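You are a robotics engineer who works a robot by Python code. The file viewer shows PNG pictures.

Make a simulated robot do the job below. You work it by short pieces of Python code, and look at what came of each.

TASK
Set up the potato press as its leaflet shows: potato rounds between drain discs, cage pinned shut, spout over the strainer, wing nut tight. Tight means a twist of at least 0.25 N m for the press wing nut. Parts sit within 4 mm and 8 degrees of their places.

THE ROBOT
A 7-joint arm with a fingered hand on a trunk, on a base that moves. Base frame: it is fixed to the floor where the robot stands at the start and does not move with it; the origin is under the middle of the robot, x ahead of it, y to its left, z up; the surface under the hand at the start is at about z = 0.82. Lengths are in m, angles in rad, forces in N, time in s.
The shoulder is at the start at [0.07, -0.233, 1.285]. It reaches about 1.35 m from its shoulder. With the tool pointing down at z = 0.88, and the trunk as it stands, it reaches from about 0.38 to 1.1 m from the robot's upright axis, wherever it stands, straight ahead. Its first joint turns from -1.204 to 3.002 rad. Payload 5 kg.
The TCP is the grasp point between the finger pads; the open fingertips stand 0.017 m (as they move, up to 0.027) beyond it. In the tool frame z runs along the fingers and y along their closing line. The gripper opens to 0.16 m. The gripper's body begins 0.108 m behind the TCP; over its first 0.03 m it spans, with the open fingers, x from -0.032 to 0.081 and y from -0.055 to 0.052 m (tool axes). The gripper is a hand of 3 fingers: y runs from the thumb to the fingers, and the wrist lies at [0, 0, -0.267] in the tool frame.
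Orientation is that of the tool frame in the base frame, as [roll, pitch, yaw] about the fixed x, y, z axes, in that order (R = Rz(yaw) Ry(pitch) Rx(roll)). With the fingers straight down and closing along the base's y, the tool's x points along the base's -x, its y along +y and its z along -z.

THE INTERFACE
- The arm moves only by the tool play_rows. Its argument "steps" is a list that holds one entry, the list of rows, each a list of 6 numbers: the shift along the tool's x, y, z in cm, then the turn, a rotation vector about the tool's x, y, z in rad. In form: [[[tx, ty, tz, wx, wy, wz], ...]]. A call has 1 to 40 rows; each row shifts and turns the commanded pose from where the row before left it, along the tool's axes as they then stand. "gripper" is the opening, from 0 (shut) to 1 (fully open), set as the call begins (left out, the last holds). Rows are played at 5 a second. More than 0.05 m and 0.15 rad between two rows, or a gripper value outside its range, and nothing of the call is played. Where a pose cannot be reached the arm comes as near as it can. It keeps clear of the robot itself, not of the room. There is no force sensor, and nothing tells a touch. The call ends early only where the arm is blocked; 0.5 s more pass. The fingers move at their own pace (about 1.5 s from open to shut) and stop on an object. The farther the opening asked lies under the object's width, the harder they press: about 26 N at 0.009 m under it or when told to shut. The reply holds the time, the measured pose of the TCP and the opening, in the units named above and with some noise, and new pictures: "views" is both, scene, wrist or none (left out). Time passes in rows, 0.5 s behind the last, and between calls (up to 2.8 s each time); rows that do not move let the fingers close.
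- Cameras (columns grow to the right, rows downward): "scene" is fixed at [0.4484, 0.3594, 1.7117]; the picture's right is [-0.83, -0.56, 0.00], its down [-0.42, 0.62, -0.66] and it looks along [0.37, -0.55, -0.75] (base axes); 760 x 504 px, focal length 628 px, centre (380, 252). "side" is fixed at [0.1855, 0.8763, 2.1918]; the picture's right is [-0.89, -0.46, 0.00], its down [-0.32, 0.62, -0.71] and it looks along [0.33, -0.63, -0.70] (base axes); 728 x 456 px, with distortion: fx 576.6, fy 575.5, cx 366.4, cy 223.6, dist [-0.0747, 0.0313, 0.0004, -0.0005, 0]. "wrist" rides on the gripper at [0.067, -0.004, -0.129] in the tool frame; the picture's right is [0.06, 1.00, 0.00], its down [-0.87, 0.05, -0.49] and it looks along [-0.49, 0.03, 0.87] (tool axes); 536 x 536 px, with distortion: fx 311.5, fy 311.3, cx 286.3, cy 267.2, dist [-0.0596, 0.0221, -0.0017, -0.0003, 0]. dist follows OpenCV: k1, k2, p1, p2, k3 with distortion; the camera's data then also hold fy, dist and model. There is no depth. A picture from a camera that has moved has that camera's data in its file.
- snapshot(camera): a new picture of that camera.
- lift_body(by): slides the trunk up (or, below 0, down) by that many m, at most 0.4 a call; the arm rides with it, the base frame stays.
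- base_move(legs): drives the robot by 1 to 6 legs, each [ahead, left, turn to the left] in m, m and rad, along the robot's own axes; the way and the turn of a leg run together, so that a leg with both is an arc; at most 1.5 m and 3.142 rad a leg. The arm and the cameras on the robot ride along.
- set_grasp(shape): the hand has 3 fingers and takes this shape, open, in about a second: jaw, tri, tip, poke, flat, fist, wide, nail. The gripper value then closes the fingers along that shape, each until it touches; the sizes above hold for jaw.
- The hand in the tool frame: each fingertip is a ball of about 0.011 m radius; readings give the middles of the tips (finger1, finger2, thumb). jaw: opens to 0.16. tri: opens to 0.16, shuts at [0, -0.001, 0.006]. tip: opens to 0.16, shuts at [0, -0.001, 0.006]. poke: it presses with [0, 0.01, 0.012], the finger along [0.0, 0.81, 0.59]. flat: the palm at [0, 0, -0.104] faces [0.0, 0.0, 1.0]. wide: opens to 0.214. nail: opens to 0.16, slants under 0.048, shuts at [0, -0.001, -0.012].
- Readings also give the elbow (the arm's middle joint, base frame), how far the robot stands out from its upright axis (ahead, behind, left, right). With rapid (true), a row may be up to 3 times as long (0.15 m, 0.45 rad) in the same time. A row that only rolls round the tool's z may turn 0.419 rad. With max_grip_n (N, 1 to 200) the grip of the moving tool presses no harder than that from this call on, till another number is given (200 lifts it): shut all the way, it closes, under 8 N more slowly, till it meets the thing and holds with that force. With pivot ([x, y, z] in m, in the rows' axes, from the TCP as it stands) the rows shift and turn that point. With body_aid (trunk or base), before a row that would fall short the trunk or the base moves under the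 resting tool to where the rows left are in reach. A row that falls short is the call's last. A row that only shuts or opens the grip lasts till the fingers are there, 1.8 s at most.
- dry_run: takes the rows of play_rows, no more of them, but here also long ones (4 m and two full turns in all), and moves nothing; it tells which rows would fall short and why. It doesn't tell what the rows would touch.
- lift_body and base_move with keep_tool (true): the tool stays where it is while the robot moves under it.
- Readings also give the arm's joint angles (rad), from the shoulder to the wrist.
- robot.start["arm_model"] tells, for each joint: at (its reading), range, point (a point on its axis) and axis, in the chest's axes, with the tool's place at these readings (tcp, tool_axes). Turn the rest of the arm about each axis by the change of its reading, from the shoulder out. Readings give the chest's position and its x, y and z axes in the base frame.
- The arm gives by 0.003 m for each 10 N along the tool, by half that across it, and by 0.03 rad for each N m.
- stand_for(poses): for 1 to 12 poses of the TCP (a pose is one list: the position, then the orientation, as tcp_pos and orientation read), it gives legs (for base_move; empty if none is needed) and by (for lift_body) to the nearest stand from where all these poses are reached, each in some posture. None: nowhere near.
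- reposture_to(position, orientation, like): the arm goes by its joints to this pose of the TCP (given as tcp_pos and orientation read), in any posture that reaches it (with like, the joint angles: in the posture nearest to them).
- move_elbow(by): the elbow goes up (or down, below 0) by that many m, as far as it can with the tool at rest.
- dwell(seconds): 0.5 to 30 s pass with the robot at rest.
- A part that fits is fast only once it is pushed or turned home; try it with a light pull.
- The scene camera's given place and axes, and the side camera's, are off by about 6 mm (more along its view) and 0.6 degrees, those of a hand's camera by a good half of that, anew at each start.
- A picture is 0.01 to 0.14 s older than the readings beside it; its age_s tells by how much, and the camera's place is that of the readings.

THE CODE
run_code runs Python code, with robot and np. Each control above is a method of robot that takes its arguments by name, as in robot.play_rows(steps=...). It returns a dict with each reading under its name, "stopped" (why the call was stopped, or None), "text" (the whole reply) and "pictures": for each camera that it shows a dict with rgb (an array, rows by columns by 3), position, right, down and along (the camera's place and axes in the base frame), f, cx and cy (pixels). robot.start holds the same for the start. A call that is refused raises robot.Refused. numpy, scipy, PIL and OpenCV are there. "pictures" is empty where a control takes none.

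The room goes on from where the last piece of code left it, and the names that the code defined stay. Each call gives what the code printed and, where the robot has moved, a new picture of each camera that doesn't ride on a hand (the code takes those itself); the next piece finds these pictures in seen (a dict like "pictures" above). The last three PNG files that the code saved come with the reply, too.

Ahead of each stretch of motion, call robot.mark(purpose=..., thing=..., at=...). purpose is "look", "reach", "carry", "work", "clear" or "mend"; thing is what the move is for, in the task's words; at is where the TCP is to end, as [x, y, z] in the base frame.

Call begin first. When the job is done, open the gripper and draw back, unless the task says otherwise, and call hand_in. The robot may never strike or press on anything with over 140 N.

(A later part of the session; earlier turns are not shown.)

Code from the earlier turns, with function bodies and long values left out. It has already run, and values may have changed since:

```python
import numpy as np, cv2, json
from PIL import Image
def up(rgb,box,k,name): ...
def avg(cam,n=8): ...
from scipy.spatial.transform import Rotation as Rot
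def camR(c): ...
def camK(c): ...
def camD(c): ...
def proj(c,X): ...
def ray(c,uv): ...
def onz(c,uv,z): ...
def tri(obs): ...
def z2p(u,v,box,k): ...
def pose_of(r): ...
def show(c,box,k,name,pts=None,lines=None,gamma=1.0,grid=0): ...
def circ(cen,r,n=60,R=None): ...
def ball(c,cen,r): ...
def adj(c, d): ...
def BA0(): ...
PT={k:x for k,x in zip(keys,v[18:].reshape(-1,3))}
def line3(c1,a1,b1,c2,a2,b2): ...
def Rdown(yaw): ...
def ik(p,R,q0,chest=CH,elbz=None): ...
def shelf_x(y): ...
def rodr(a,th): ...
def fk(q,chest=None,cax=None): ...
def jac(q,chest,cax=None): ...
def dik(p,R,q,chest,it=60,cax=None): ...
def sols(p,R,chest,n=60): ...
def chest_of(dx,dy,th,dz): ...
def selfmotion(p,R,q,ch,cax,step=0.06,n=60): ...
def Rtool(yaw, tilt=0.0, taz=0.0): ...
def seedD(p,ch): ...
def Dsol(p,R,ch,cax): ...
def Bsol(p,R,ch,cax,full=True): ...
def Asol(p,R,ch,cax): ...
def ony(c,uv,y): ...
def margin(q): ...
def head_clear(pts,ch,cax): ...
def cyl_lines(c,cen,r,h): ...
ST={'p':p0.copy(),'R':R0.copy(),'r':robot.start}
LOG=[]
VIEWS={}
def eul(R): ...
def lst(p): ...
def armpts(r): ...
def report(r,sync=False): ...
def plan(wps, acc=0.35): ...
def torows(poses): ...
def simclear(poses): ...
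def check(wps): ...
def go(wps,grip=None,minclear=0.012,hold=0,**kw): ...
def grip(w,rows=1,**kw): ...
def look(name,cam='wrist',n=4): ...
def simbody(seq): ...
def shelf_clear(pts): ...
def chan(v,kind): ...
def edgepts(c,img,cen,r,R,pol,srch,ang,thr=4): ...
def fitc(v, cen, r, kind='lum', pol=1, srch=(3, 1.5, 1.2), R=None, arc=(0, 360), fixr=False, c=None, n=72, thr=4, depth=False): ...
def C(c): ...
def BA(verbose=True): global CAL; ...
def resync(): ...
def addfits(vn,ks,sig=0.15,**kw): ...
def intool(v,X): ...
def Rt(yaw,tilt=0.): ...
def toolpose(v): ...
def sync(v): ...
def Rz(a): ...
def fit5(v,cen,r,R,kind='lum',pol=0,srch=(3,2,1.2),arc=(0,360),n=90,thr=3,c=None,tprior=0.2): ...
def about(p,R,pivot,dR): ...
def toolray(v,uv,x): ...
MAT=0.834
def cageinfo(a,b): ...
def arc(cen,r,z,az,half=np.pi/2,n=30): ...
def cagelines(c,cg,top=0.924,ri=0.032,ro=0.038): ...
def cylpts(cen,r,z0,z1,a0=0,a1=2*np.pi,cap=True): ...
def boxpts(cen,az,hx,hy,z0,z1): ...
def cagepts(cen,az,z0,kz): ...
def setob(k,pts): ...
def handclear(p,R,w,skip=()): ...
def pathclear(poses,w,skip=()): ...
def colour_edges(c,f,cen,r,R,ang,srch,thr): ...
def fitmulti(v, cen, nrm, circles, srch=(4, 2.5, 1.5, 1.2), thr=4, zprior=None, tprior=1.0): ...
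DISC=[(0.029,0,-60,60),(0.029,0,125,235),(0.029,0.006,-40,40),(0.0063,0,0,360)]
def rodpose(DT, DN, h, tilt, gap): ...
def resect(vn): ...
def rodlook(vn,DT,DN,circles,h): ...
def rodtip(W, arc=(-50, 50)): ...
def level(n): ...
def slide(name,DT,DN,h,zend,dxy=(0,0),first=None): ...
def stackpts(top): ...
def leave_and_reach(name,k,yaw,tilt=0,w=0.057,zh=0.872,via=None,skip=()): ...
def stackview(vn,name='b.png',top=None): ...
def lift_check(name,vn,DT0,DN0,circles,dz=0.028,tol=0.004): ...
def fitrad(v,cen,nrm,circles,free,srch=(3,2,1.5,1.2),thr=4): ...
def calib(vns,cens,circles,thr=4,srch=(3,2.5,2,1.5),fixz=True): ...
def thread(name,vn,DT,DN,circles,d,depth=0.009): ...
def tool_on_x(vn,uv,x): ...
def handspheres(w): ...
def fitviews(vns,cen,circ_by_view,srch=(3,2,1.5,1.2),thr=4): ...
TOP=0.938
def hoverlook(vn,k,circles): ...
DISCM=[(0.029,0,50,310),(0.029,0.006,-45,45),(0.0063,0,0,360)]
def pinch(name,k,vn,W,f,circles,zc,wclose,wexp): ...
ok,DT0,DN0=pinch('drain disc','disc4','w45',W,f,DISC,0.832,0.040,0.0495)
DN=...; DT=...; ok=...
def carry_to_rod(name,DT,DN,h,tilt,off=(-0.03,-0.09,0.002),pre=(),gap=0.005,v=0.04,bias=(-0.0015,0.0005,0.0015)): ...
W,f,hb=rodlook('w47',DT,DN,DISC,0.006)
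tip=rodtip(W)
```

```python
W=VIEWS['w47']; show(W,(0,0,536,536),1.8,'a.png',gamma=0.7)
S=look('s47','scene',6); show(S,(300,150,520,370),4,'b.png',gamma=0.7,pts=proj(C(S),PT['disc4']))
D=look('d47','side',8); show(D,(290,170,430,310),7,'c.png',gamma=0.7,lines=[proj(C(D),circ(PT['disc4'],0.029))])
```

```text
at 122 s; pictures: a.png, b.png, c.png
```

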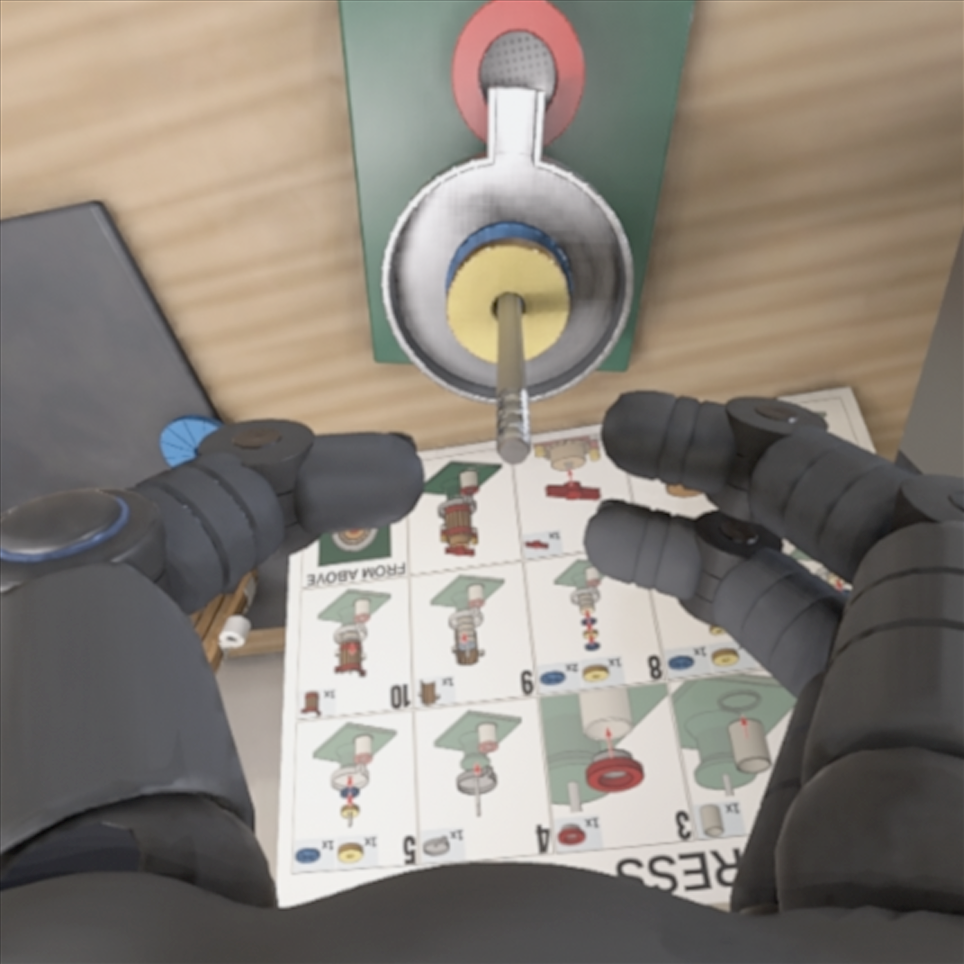

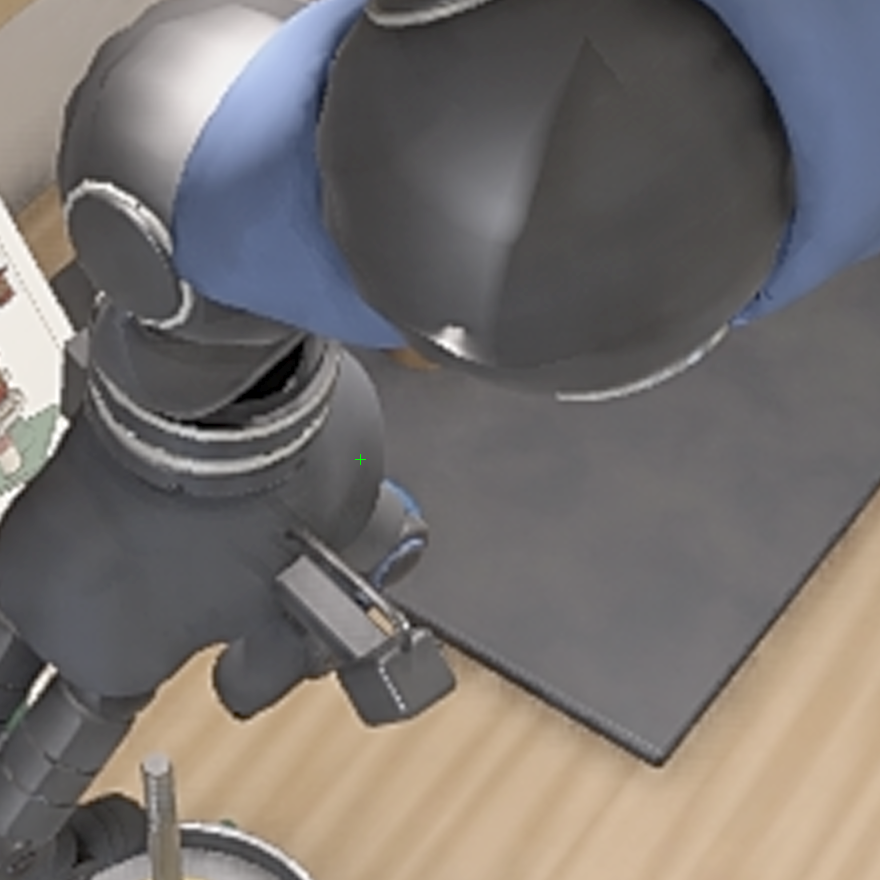

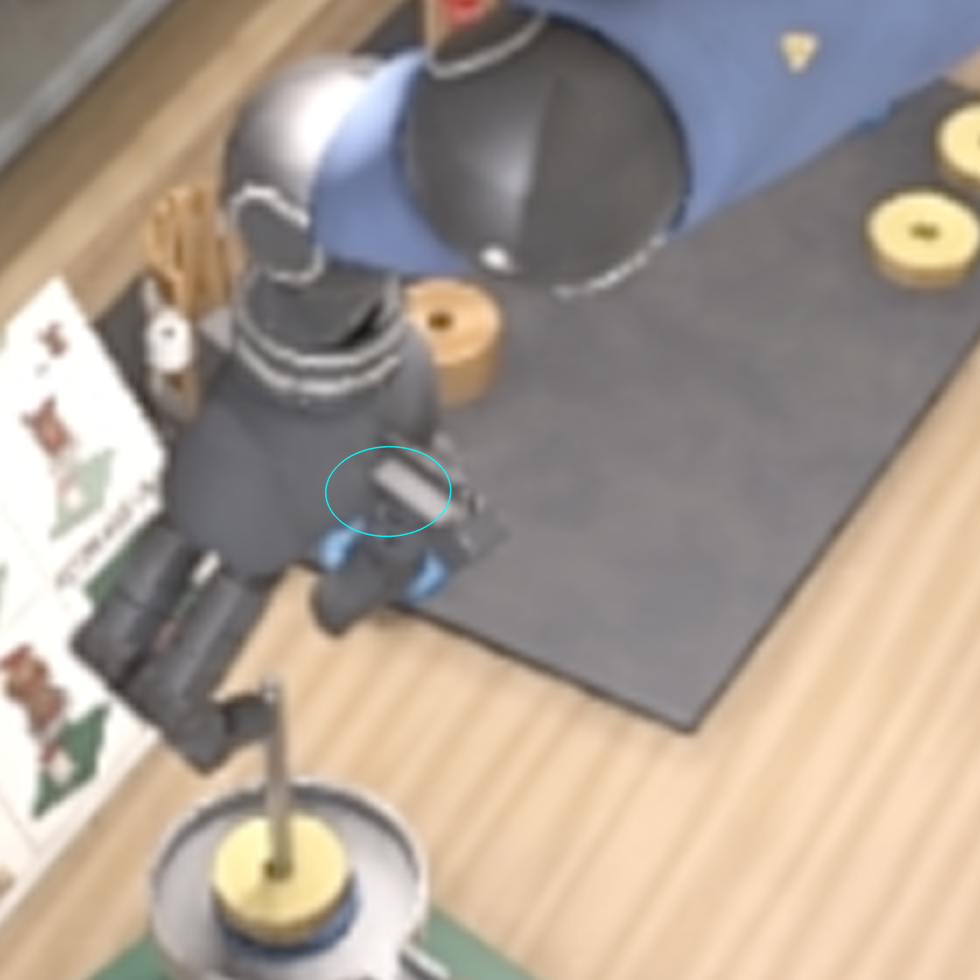

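```python
print([ (k,VIEWS[k]['read']['width']) for k in VIEWS if k[0]=='w' and int(k[1:])>=26])
ims=[]
for vn in ['w47','w46','w34']:
    V=VIEWS[vn]; ims.append(show(V,(170,205,400,335),5,None,gamma=0.5,grid=10))
Image.fromarray(np.vstack(ims)).save('a.png')
for i in range(28,38): print(i,LOG[i][0]['clock'],LOG[i][1],pose_of(LOG[i][0])[0],np.round(eul(LOG[i][2]),3),LOG[i][0]['width'])
print(LOG[-1][0]['text'])
```

```text
[('w26', 0.0618), ('w27', 0.027), ('w28', 0.027), ('w29', 0.0528), ('w30', 0.0543), ('w31', 0.0494), ('w32', 0.0493), ('w33', 0.0493), ('w34', 0.0493), ('w35', 0.0493), ('w36', 0.072), ('w37', 0.0564), ('w38', 0.0457), ('w39', 0.0451), ('w40', 0.0447), ('w41', 0.0447), ('w42', 0.0447), ('w43', 0.0657), ('w44', 0.0567), ('w45', 0.048), ('w46', 0.0485), ('w47', 0.0401)]
28 77.8 [ 0.7623 -0.2844  0.874 ] [ 0.7614 -0.2855  0.874 ] [3.142 0.    3.142] 0.0616
29 79.5 [ 0.7627 -0.2864  0.8425] [ 0.7638 -0.2867  0.8432] [3.142 0.    3.142] 0.0618
30 81.1 [ 0.7627 -0.2864  0.8395] [ 0.7635 -0.2865  0.8409] [3.142 0.    3.142] 0.027
31 82.6 [ 0.7622 -0.2864  0.8435] [ 0.7617 -0.2865  0.8434] [3.142 0.    3.142] 0.0528
32 83.7 [ 0.7622 -0.2864  0.832 ] [ 0.7615 -0.2872  0.8366] [3.142 0.    3.142] 0.0543
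33 84.8 [ 0.7622 -0.2864  0.832 ] [ 0.7628 -0.287   0.8331] [3.142 0.    3.142] 0.0494
34 85.9 [ 0.7622 -0.2864  0.858 ] [ 0.7624 -0.2864  0.8583] [3.142 0.    3.142] 0.0493
35 89.8 [0.7328 0.0346 1.0561] [0.7321 0.0359 1.0552] [3.093 0.139 2.871] 0.0493
36 91.0 [0.7329 0.0346 1.046 ] [0.7323 0.0355 1.0464] [3.093 0.139 2.871] 0.0493
37 93.2 [0.7329 0.0343 0.957 ] [0.7308 0.0345 0.9562] [3.083 0.015 2.87 ] 0.0493
clock: 121.6
tcp_pos: [0.7316, 0.0355, 1.0574]
orientation: [3.112, 0.138, 2.867]
width: 0.0401
shape: nail
fingertips: [[0.0153, 0.031, -0.011], [-0.0152, 0.0294, -0.0112], [-0.0002, -0.0315, -0.0127]]
joint angles: [2.602, -0.096, -1.709, 1.606, -1.215, 0.867, 1.759]
elbow: [0.431, -0.3357, 1.4147]
joints allow a turn about the tool's z of: [1.222, -5.236]
trunk travel left (down, up): [-0.335, 0.605]
robot x, y, heading: [0.1388, -0.0824, -0.338]
stands out: [0.543, 0.28, 0.399, 0.309]
chest position: [0.1424, -0.0864, 0.9432]
chest axes: [[0.9431, -0.3325, -0.0033], [0.3325, 0.9431, 0.0005], [0.0029, -0.0015, 1.0]]
at 122 s; pictures: a.png
```

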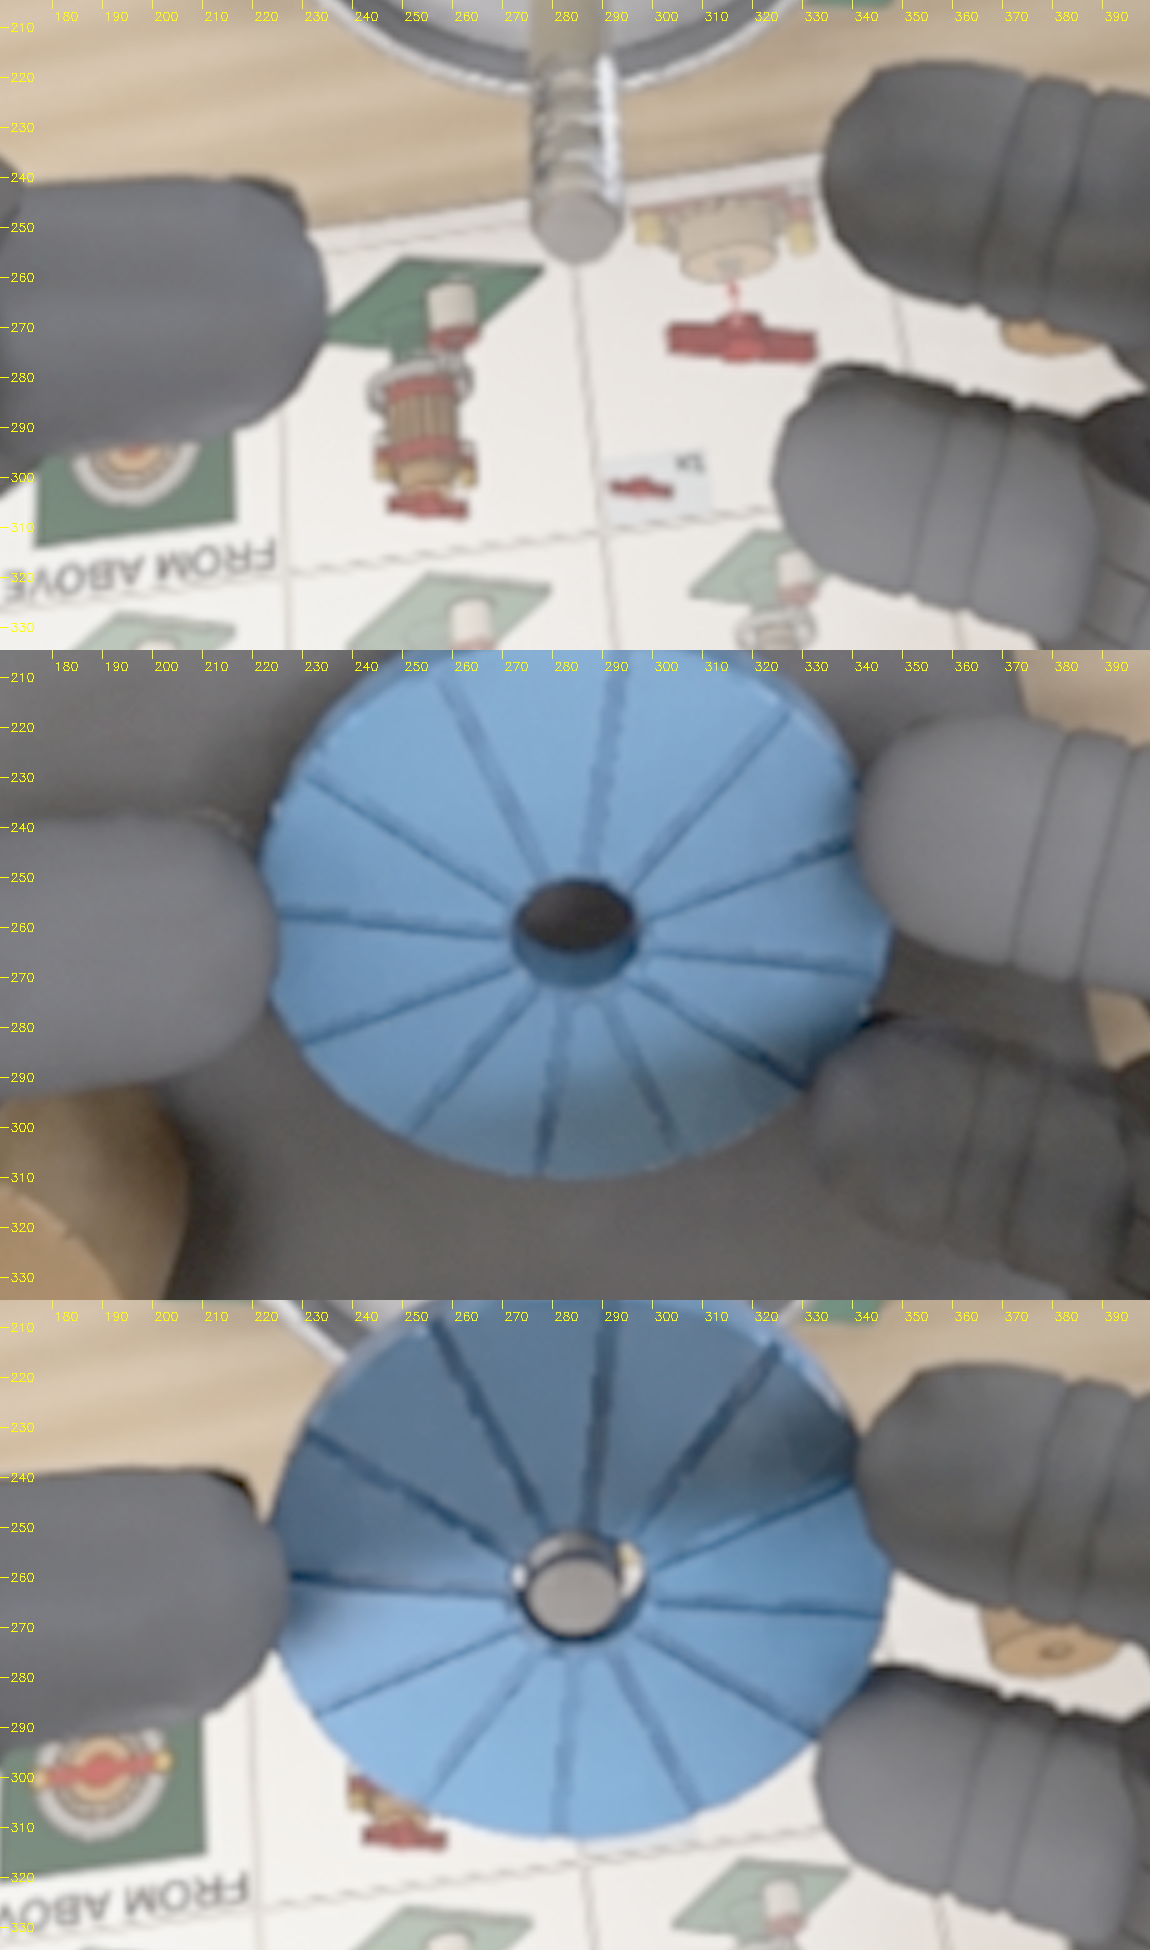

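```python
def tool_on_z(vn,uv,z):
    V=VIEWS[vn]; c=C(V); p,R=toolpose(V); d=ray(c,uv)[0]@R; o=(c['position']-p)@R
    return o+d*(z-o[2])/d[2]
for z in (-0.006,-0.004,-0.002):
    print(z,'thumb nail corner',tool_on_z('w47',(226,241.5),z),tool_on_z('w47',(230,246),z),'f2 nail',tool_on_z('w47',(335,278.5),z))
print('ball fronts',tool_on_z('w47',(235.3,268),-0.0127),tool_on_z('w47',(324,300),-0.0112),tool_on_z('w47',(334,240),-0.011))
print('ball sides',tool_on_z('w47',(205,240.3),-0.008),tool_on_z('w47',(205,292),-0.017))
V=VIEWS['w47']; a=show(V,(195,228,245,298),12,None,gamma=0.4,grid=10); b=show(V,(318,262,368,332),12,None,gamma=0.4,grid=10)
Image.fromarray(np.hstack([a,b])).save('a.png')
c=C(V); g=onz(c,(110,249),0.840); print(g)
f=fitc(V,np.array(g).reshape(-1),0.029,'blue',srch=(5,3,2,1.2),arc=(100,290),fixr=True); print(f['cen'],f['n'])
D=VIEWS['d47']
show(V,(60,200,170,290),8,'b.png',gamma=0.7,lines=[proj(c,circ(f['cen'],0.029))])
show(D,(320,225,375,275),14,'c.png',gamma=0.7,lines=[proj(C(D),circ(f['cen'],0.029))])
print(MAT)
```

```text
-0.006 thumb nail corner [ 0.0092 -0.0252 -0.006 ] [ 0.0071 -0.0235 -0.006 ] f2 nail [-0.0066  0.0252 -0.006 ]
-0.004 thumb nail corner [ 0.0083 -0.0256 -0.004 ] [ 0.0061 -0.0239 -0.004 ] f2 nail [-0.0078  0.0256 -0.004 ]
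-0.002 thumb nail corner [ 0.0073 -0.026  -0.002 ] [ 0.0052 -0.0242 -0.002 ] f2 nail [-0.009   0.0261 -0.002 ]
ball fronts [-0.0001 -0.0203 -0.0127] [-0.0155  0.0206 -0.0112] [ 0.0152  0.021  -0.011 ]
ball sides [ 0.0101 -0.0339 -0.008 ] [-0.0106 -0.0332 -0.017 ]
[ 0.8218 -0.2125  0.84  ]
[ 0.8261 -0.2123  0.84  ] 31
0.834
at 122 s; pictures: a.png, b.png, c.png
```

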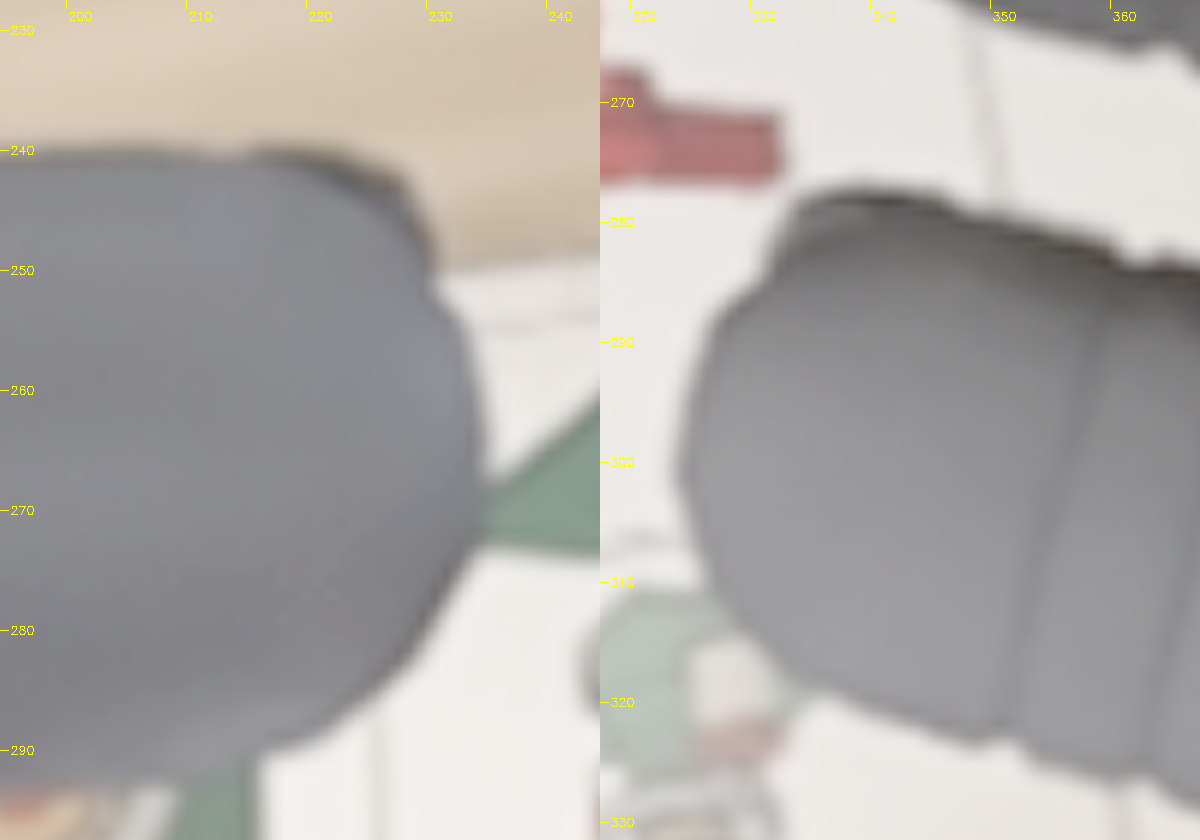

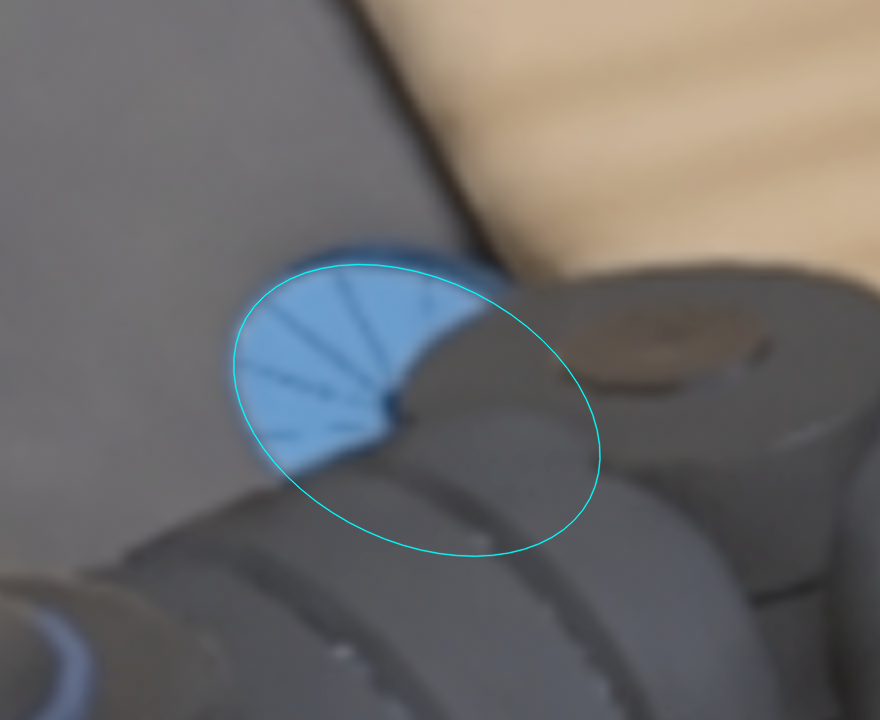

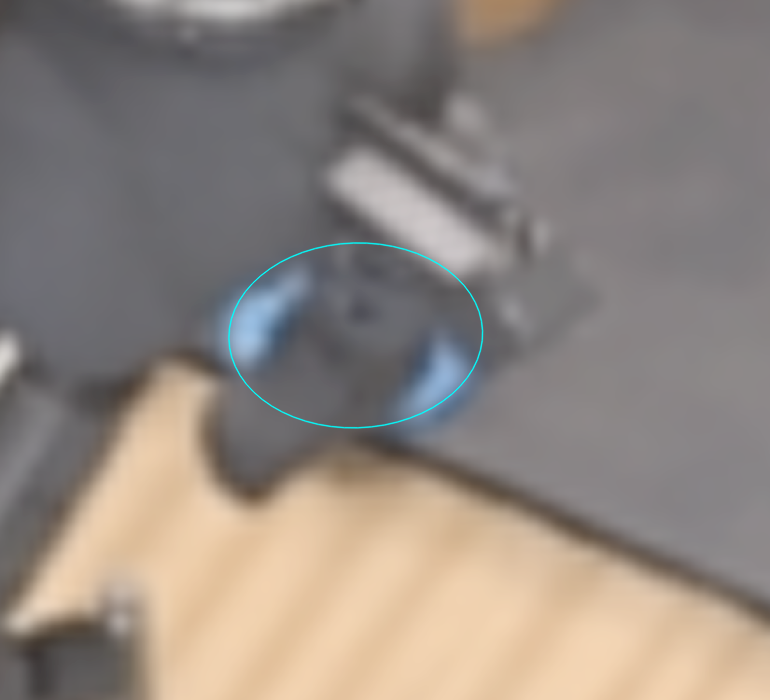

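```python
for i in list(range(8,35))+list(range(len(LOG)-8,len(LOG))):
    r=LOG[i][0]; print(i,r['clock'],r['shape'],LOG[i][1],(np.array(r['tcp_pos'])-LOG[i][1]).round(4),np.round(eul(LOG[i][2]),2),r['width'],r['fingertips'])
print([ (k,VIEWS[k]['read']['clock'],VIEWS[k]['read']['width']) for k in VIEWS if k[0]=='w' and 20<=int(k[1:])<28])
```

```text
8 32.9 jaw [0.6554 0.0559 0.8791] [ 0.0003 -0.0002 -0.0001] [-3.14  0.    2.9 ] 0.0609 [[0.0146, 0.0409, 0.0062], [-0.0149, 0.0408, 0.0061], [-0.0001, -0.0434, 0.0046]]
9 37.5 jaw [ 0.7888 -0.5268  0.895 ] [-0.0028 -0.001  -0.0026] [3.14 0.   2.64] 0.061 [[0.0146, 0.0409, 0.0062], [-0.0149, 0.0408, 0.0061], [-0.0001, -0.0434, 0.0046]]
10 39.1 jaw [ 0.7881 -0.5268  0.8515] [ 0.001  -0.0001  0.0008] [3.14 0.   2.64] 0.061 [[0.0146, 0.0409, 0.0062], [-0.0149, 0.0408, 0.0061], [-0.0001, -0.0434, 0.0046]]
11 40.2 jaw [ 0.7881 -0.5268  0.8515] [ 0.0008 -0.0002  0.0008] [3.14 0.   2.64] 0.0465 [[0.0152, 0.0342, 0.0053], [-0.0142, 0.0329, 0.0059], [0.0001, -0.0341, 0.0032]]
12 45.1 jaw [0.6568 0.0549 0.9238] [0.0047 0.0003 0.0013] [3.14 0.   2.88] 0.0451 [[0.0152, 0.0342, 0.0053], [-0.0142, 0.0329, 0.0059], [0.0001, -0.0335, 0.0046]]
13 46.3 jaw [0.6575 0.0551 0.9006] [-0.0021  0.0003  0.0001] [ 3.14 -0.    2.87] 0.0451 [[0.0152, 0.0342, 0.0053], [-0.0142, 0.0329, 0.0059], [0.0001, -0.0335, 0.0046]]
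14 47.5 jaw [0.6575 0.0551 0.9006] [-0.0021  0.0002  0.0002] [ 3.14 -0.    2.87] 0.0631 [[0.0152, 0.0416, 0.0057], [-0.0147, 0.0419, 0.0059], [0.0004, -0.0428, 0.005]]
15 52.4 jaw [ 0.7353 -0.4132  0.8914] [ 0.0023 -0.0005  0.001 ] [ 3.14  0.21 -1.49] 0.1178 [[0.0147, 0.0695, 0.0071], [-0.0147, 0.0687, 0.0076], [-0.0003, -0.0707, 0.0049]]
16 53.7 jaw [ 0.734  -0.4125  0.8524] [-0.0036  0.0028  0.002 ] [ 3.14  0.21 -1.49] 0.1177 [[0.0141, 0.0688, 0.0058], [-0.0147, 0.0687, 0.0076], [-0.0003, -0.0707, 0.0049]]
17 54.6 jaw [ 0.734  -0.4125  0.8524] [-0.0037  0.003   0.002 ] [ 3.14  0.21 -1.49] 0.1037 [[0.0148, 0.0589, 0.0058], [-0.015, 0.0646, 0.0069], [0.0001, -0.0641, 0.006]]
18 60.4 jaw [0.7206 0.0422 1.0784] [ 0.0001  0.0002 -0.002 ] [3.14 0.21 2.88] 0.0987 [[0.0146, 0.0557, 0.0071], [-0.0156, 0.062, 0.0073], [0.0005, -0.064, 0.0051]]
19 61.5 jaw [0.7198 0.0406 1.0624] [-0.0011 -0.0004 -0.    ] [3.14 0.21 2.88] 0.0987 [[0.0146, 0.0557, 0.0071], [-0.0156, 0.062, 0.0073], [0.0005, -0.064, 0.0051]]
20 64.0 jaw [0.7192 0.0417 0.9328] [-0.002   0.0008  0.    ] [3.13 0.24 2.87] 0.0985 [[0.0146, 0.0557, 0.0071], [-0.0156, 0.062, 0.0073], [0.0005, -0.064, 0.0051]]
21 64.6 jaw [0.7197 0.0405 0.9308] [-0.0016 -0.0004  0.0011] [3.13 0.24 2.87] 0.0982 [[0.0146, 0.0557, 0.0071], [-0.0156, 0.062, 0.0073], [0.0005, -0.064, 0.0051]]
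22 66.2 jaw [0.7197 0.0405 0.9308] [-0.0013  0.0006 -0.0005] [3.13 0.24 2.87] 0.1233 [[0.0155, 0.0713, 0.0069], [-0.0157, 0.071, 0.0066], [-0.0008, -0.0729, 0.0051]]
23 70.1 jaw [ 0.7622 -0.2843  0.885 ] [0.0031 0.0005 0.0011] [3.14 0.   3.14] 0.1221 [[0.0155, 0.0713, 0.0069], [-0.0149, 0.0717, 0.0052], [-0.0008, -0.0729, 0.0051]]
24 71.5 jaw [ 0.7623 -0.2844  0.85  ] [-0.0016 -0.0009  0.0005] [3.14 0.   3.14] 0.0667 [[0.0147, 0.0417, 0.0052], [-0.0143, 0.0416, 0.0054], [-0.0001, -0.0473, 0.0051]]
25 72.2 jaw [ 0.7623 -0.2844  0.85  ] [-0.0018  0.0001  0.0018] [3.14 0.   3.14] 0.0491 [[0.0153, 0.0317, 0.0069], [-0.015, 0.0332, 0.0059], [-0.0004, -0.0366, 0.0039]]
26 73.5 jaw [ 0.7623 -0.2844  0.874 ] [-0.0009 -0.0007  0.0001] [3.14 0.   3.14] 0.0252 [[0.015, 0.0223, 0.0063], [-0.0146, 0.0215, 0.0059], [0.0004, -0.0258, 0.0043]]
27 75.1 nail [ 0.7623 -0.2844  0.874 ] [-0.0009 -0.0011  0.    ] [3.14 0.   3.14] 0.1598 [[0.015, 0.082, 0.0102], [-0.0151, 0.086, 0.0088], [0.0002, -0.0875, 0.0062]]
28 77.8 nail [ 0.7623 -0.2844  0.874 ] [-0.0009 -0.0011  0.    ] [3.14 0.   3.14] 0.0616 [[0.0156, 0.041, -0.0008], [-0.0152, 0.0406, -0.0011], [-0.0006, -0.0422, -0.0017]]
29 79.5 nail [ 0.7627 -0.2864  0.8425] [ 0.0011 -0.0003  0.0007] [3.14 0.   3.14] 0.0618 [[0.016, 0.0415, -0.0011], [-0.0152, 0.0406, -0.0011], [-0.0004, -0.0428, -0.002]]
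30 81.1 nail [ 0.7627 -0.2864  0.8395] [ 0.0008 -0.0001  0.0014] [3.14 0.   3.14] 0.027 [[0.0145, 0.0211, -0.0123], [-0.0149, 0.0206, -0.0119], [0.0007, -0.0278, -0.0123]]
31 82.6 nail [ 0.7622 -0.2864  0.8435] [-0.0005 -0.0001 -0.0001] [3.14 0.   3.14] 0.0528 [[0.0151, 0.0371, -0.0074], [-0.0149, 0.0365, -0.0066], [-0.0001, -0.0389, -0.0074]]
32 83.7 nail [ 0.7622 -0.2864  0.832 ] [-0.0007 -0.0008  0.0046] [3.14 0.   3.14] 0.0543 [[0.0151, 0.0371, -0.0074], [-0.0151, 0.0377, -0.0066], [-0.0004, -0.0392, -0.0088]]
33 84.8 nail [ 0.7622 -0.2864  0.832 ] [ 0.0006 -0.0006  0.0011] [3.14 0.   3.14] 0.0494 [[0.0152, 0.0338, -0.0111], [-0.0148, 0.0334, -0.0115], [0.0005, -0.0368, -0.0114]]
34 85.9 nail [ 0.7622 -0.2864  0.858 ] [ 0.0002 -0.      0.0003] [3.14 0.   3.14] 0.0493 [[0.0152, 0.0338, -0.0111], [-0.0148, 0.0334, -0.0115], [0.0002, -0.0359, -0.0125]]
44 107.1 nail [0.732  0.0376 1.0439] [-0.0009 -0.0001 -0.0012] [3.07 0.14 2.87] 0.0447 [[0.0148, 0.0309, -0.0127], [-0.0151, 0.0322, -0.0105], [-0.0002, -0.0372, -0.012]]
45 109.2 nail [0.7324 0.0378 0.955 ] [-0.0013 -0.0002 -0.0009] [3.08 0.04 2.87] 0.0447 [[0.0148, 0.0309, -0.0127], [-0.0151, 0.0322, -0.0105], [-0.0002, -0.0372, -0.012]]
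46 110.8 nail [0.7324 0.0378 0.955 ] [-0.0014 -0.0003 -0.0005] [3.08 0.04 2.87] 0.0657 [[0.0148, 0.0439, 0.0018], [-0.0151, 0.0442, 0.0011], [0.0001, -0.044, 0.0006]]
47 114.6 nail [ 0.8444 -0.2473  0.872 ] [-0.001   0.0016 -0.0014] [-3.14  0.05  2.69] 0.0567 [[0.0155, 0.0389, -0.0045], [-0.0148, 0.0389, -0.0046], [-0.0001, -0.0403, -0.0062]]
48 115.8 nail [ 0.8442 -0.2471  0.832 ] [0.0012 0.0007 0.0078] [-3.14  0.05  2.69] 0.0563 [[0.0149, 0.0388, -0.0062], [-0.0148, 0.0389, -0.0046], [0.0003, -0.0393, -0.0066]]
49 116.9 nail [ 0.8442 -0.2471  0.832 ] [ 0.0023 -0.0007  0.0019] [-3.14  0.05  2.69] 0.048 [[0.0153, 0.0346, -0.0121], [-0.0152, 0.0338, -0.0119], [-0.0005, -0.0365, -0.0106]]
50 118.1 nail [ 0.8442 -0.2471  0.86  ] [0.0028 0.0001 0.0004] [-3.14  0.05  2.69] 0.0485 [[0.0153, 0.0346, -0.0121], [-0.0143, 0.0339, -0.0109], [0.0, -0.0376, -0.0112]]
51 121.6 nail [0.7318 0.0355 1.058 ] [-0.0002  0.     -0.0006] [3.11 0.14 2.87] 0.0401 [[0.0153, 0.031, -0.011], [-0.0152, 0.0294, -0.0112], [-0.0002, -0.0315, -0.0127]]
[('w20', 66.2, 0.1233), ('w21', 70.1, 0.1221), ('w22', 71.5, 0.0667), ('w23', 72.2, 0.0491), ('w24', 73.5, 0.0252), ('w25', 77.8, 0.0616), ('w26', 79.5, 0.0618), ('w27', 81.1, 0.027)]
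at 122 s; pictures: none, as the robot has not moved
```

```python
PT['disc4']=np.array([0.825,-0.2115,0.840]); setob('disc4',cylpts(PT['disc4'],0.029,0.834,0.840))
c=C(VIEWS['w44']); print('mat edge',onz(c,(340,70),0.834),onz(c,(366,190),0.834),onz(c,(408,388),0.834))
for yaw in (-0.2,-0.1,0,0.1,0.2,0.3):
    R=Rt(yaw,0); print(yaw,min([handclear(np.r_[PT['disc4'][:2],z]-R[:,1]*0.002,R,0.057,['disc4']) for z in [0.833,0.85,0.87,0.9]],key=lambda x:x[0]))
sync(VIEWS['w47']); p=ST['p'].copy()
Rg=Rot.from_rotvec([-np.radians(2),0,0]).as_matrix()@Rt(0.05,0); print(Rg[:,1])
hov=np.r_[PT['disc4'][:2],0.870]-Rg[:,1]*0.002
wps=[(p+[-0.015,-0.075,0.004],ST['R'],0.035,0.04),(hov+[-0.01,0,0.05],Rg,0.045,0.03),(hov,Rg,0.018)]
poses=check(wps); print([handclear(a,b,0.057,('disc4',)) for a,b in poses])
```

```text
mat edge [ 0.783  -0.1941  0.834 ] [ 0.8414 -0.1976  0.834 ] [ 1.0204 -0.2065  0.834 ]
-0.2 (0.0101, 'leaflet')
-0.1 (0.0133, 'leaflet')
0 (0.0162, 'leaflet')
0.1 (0.0193, 'leaflet')
0.2 (0.0225, 'leaflet')
0.3 (0.0228, 'block')
[-0.05    0.9981 -0.0349]
14 rows; clear (np.float64(0.034), np.float64(0.024), array([ 2.38,  0.11, -2.06,  1.74, -1.1 ,  0.72,  1.2 ]), np.float64(0.0))
every row is in reach
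fingertips at the last pose, as now bent (base frame): [[0.808, -0.182, 0.88], [0.838, -0.182, 0.881], [0.826, -0.244, 0.885]]
[(0.0189, 'rod'), (0.0056, 'rod'), (0.0083, 'rod'), (0.014, 'rod'), (0.0351, 'rod'), (0.0608, 'rod'), (0.0792, 'tray'), (0.0929, 'tray'), (0.0898, 'leaflet'), (0.0745, 'leaflet'), (0.0619, 'leaflet'), (0.0496, 'leaflet'), (0.0405, 'leaflet'), (0.0369, 'leaflet')]
at 122 s; pictures: scene, side
```

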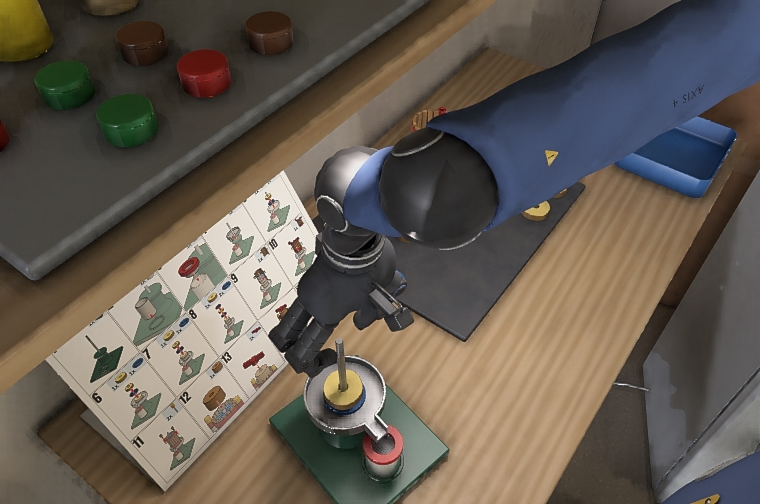

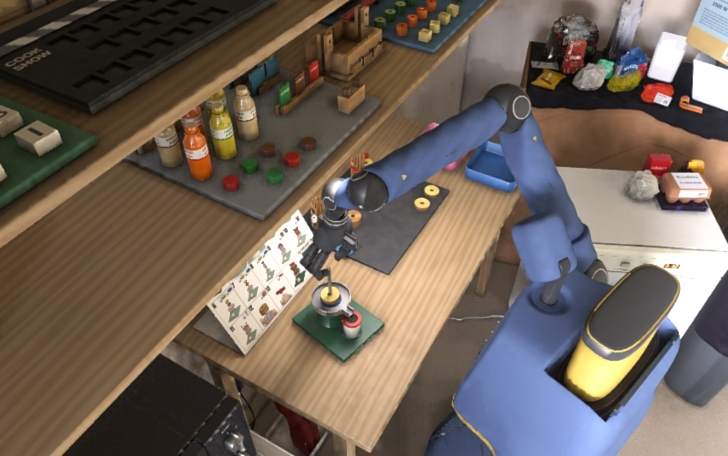

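```python
Rg=Rot.from_rotvec([-np.radians(2.5),0,0]).as_matrix()@Rt(0.0,0)
hov=np.r_[PT['disc4'][:2],0.870]-Rg[:,1]*0.002
wps=[(p+[-0.025,-0.075,0.007],ST['R'],0.035,0.04),(hov+[-0.01,0,0.05],Rg,0.045,0.03),(hov,Rg,0.018)]
print(pathclear(plan(wps),0.056,('disc4',)))
robot.mark(purpose='mend',thing='drain disc',at=lst(hov)); go(wps,grip=0.056,hold=1,max_grip_n=20)
W,f=hoverlook('w48','disc4',DISCM); print(f['cen'],f['nrm'],intool(W,f['cen']))
```

```text
(0.0084, 'rod', 1)
14 rows; clear (np.float64(0.034), np.float64(0.025), array([ 2.38,  0.11, -2.05,  1.73, -1.11,  0.71,  1.25]), np.float64(0.0))
t 124.9 tcp [ 0.824  -0.2117  0.8694] err mm [-1.   1.8 -0.7] rot [ 1. -5. -7.] w 0.0542 stop None
   q [2.384, 0.101, -2.053, 1.737, -1.107, 0.716, 1.264] elb [0.4942, -0.4814, 1.3414] chest z 0.9449 shelf 0.1 tips [[0.0146, 0.0381, -0.0063], [-0.0151, 0.0381, -0.0062], [-0.0004, -0.0391, -0.0084]]
tool [ 0.8262 -0.2117  0.8712] [1.2 1.8 1.2] part off [ 2.7 -2.3  0.1] 0.19 89 101
[ 0.8277 -0.2138  0.8401] [-0.0021  0.0006  1.    ] [-0.0014 -0.0007  0.0312]
at 125 s; pictures: scene, side, a.png
```

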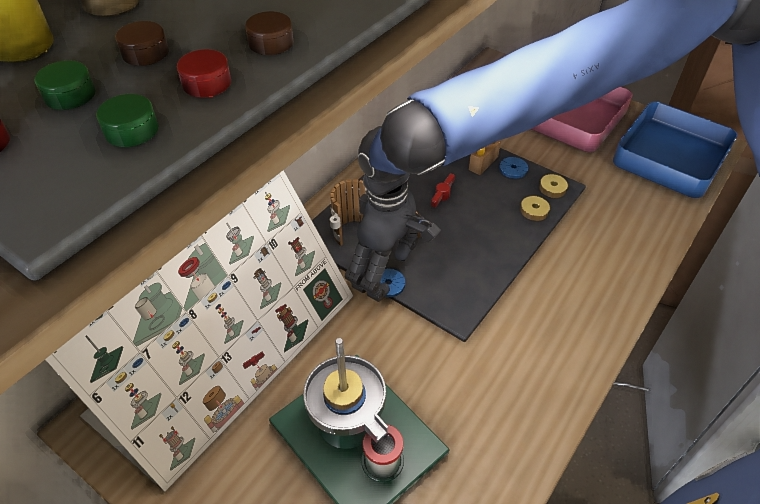

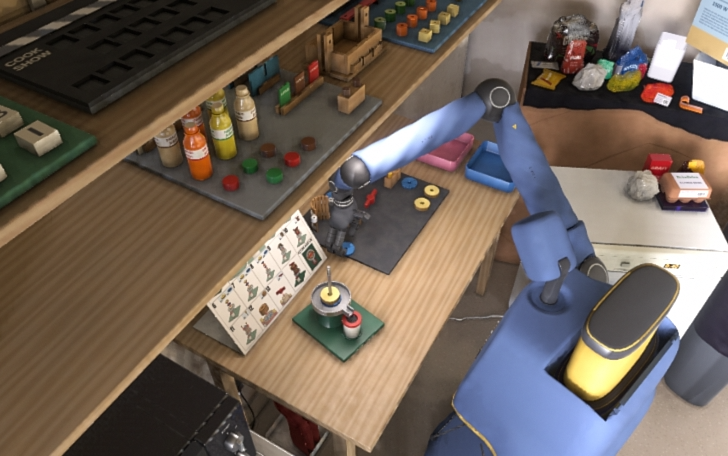

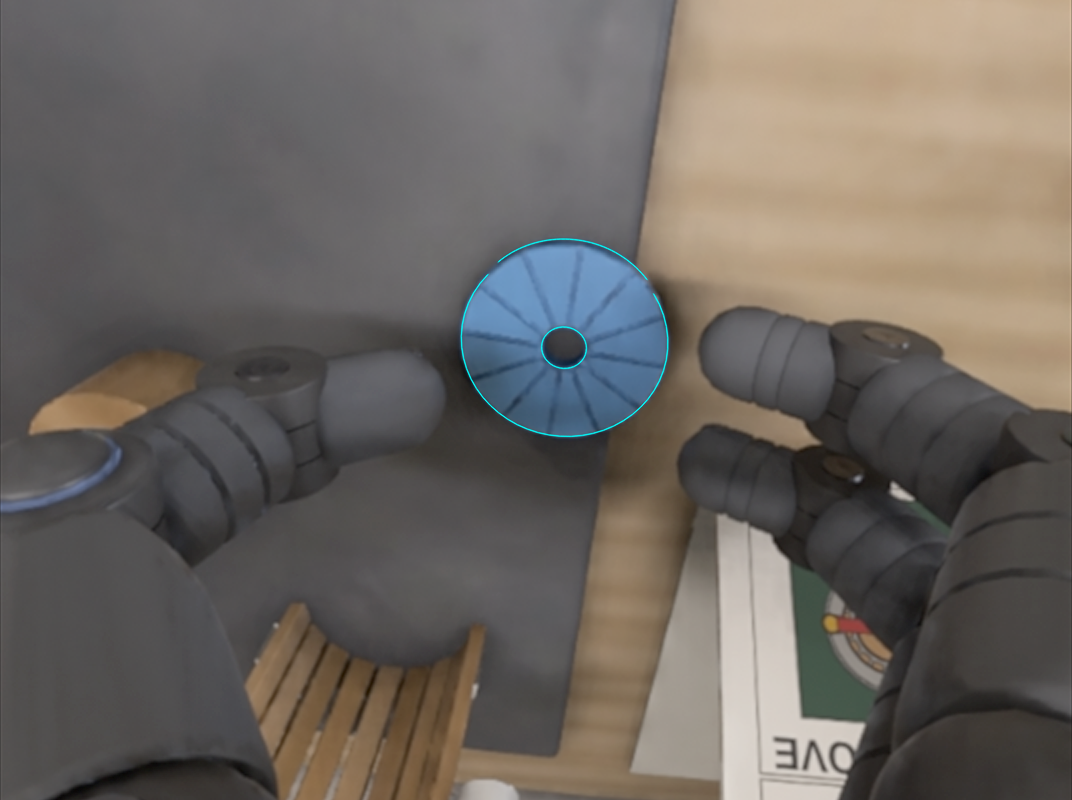

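```python
def pinch(name,k,vn,W,f,circles,zc,wclose,wexp,yo=0.001,purpose='reach',dx=-0.0007):
    sync(W); Rg=ST['R'].copy(); cen=np.r_[f['cen'][:2],PT[k][2]]; Rg_y=np.r_[Rg[:2,1],0]
    tgt=np.r_[cen[:2],zc]-Rg_y*yo+[dx,0,0]+np.r_[Rg[:2,2],0]*0.004
    robot.mark(purpose=purpose,thing=name,at=lst(tgt))
    go([(np.r_[tgt[:2],0.848],Rg,0.015),(tgt,Rg,0.007)])
    r=grip(wclose,rows=3,max_grip_n=5)
    W=look(vn,n=2); p,R=toolpose(W); g=fitmulti(W,cen,[0,0,1],circles,zprior=1,tprior=20)
    DT0=intool(W,g['cen']); DN0=R.T@g['nrm']; print('pinched',p,g['cen'],DT0,DN0,g['n'],g['tot'])
    show(W,(170,100,410,350),3,'c.png',gamma=0.7,lines=g['L'])
    return abs(r['width']-wexp)<0.0035 and g['n']>0.55*g['tot'],DT0,DN0
PT['disc4'][:2]=f['cen'][:2]
ok,DT0,DN0=pinch('drain disc','disc4','w49',W,f,DISC,0.829,0.040,0.050,purpose='mend')
if ok:
    setob('disc4',None)
    ok,DT,DN=lift_check('drain disc','w50',DT0,DN0,DISC)
print(ok)
ims=[show(VIEWS[vn],(170,205,400,335),4,None,gamma=0.5,grid=10) for vn in ['w49','w50'] if vn in VIEWS]
Image.fromarray(np.vstack(ims)).save('a.png')
```

```text
5 rows; clear (np.float64(0.103), np.float64(0.103), array([ 2.34,  0.1 , -2.07,  1.76, -1.08,  0.66,  1.28]), np.float64(0.0))
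t 126.3 tcp [ 0.8254 -0.2159  0.8342] err mm [-1.6 -0.9  5.2] rot [ -7.  -6. -10.] w 0.0542 stop None
   q [2.342, 0.098, -2.07, 1.759, -1.082, 0.658, 1.288] elb [0.5121, -0.4882, 1.324] chest z 0.9445 shelf 0.112 tips [[0.0146, 0.0381, -0.0063], [-0.0151, 0.0381, -0.0062], [-0.0002, -0.0377, -0.0097]]
t 127.4 tcp [ 0.8265 -0.2165  0.8316] err mm [-0.5 -1.5  2.6] rot [-7. -6. -7.] w 0.0502 stop None
   q [2.34, 0.099, -2.072, 1.761, -1.08, 0.654, 1.286] elb [0.5121, -0.4883, 1.3245] chest z 0.9445 shelf 0.112 tips [[0.0152, 0.0353, -0.0105], [-0.0146, 0.0361, -0.0099], [-0.0005, -0.0368, -0.0121]]
pinched [ 0.8291 -0.2169  0.832 ] [ 0.8286 -0.2152  0.8414] [ 0.0004  0.0012 -0.0094] [ 0.0037 -0.0753 -0.9972] 81 101
4 rows; clear (np.float64(0.104), np.float64(0.104), array([ 2.37,  0.1 , -2.06,  1.74, -1.09,  0.7 ,  1.26]), np.float64(0.0))
t 128.6 tcp [ 0.8253 -0.2148  0.8548] err mm [-1.7  0.2 -2.2] rot [ 1. -5. -6.] w 0.0497 stop None
   q [2.365, 0.108, -2.056, 1.749, -1.1, 0.689, 1.269] elb [0.5042, -0.4869, 1.3337] chest z 0.9445 shelf 0.106 tips [[0.0147, 0.0337, -0.0097], [-0.0142, 0.0339, -0.011], [0.0008, -0.0367, -0.0123]]
in tool [ 0.0005 -0.0004 -0.0075] [-0.0002 -0.1954 -0.9807] 0.31 81 100 w 0.0497
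True
at 129 s; pictures: scene, side, c.png, a.png
```

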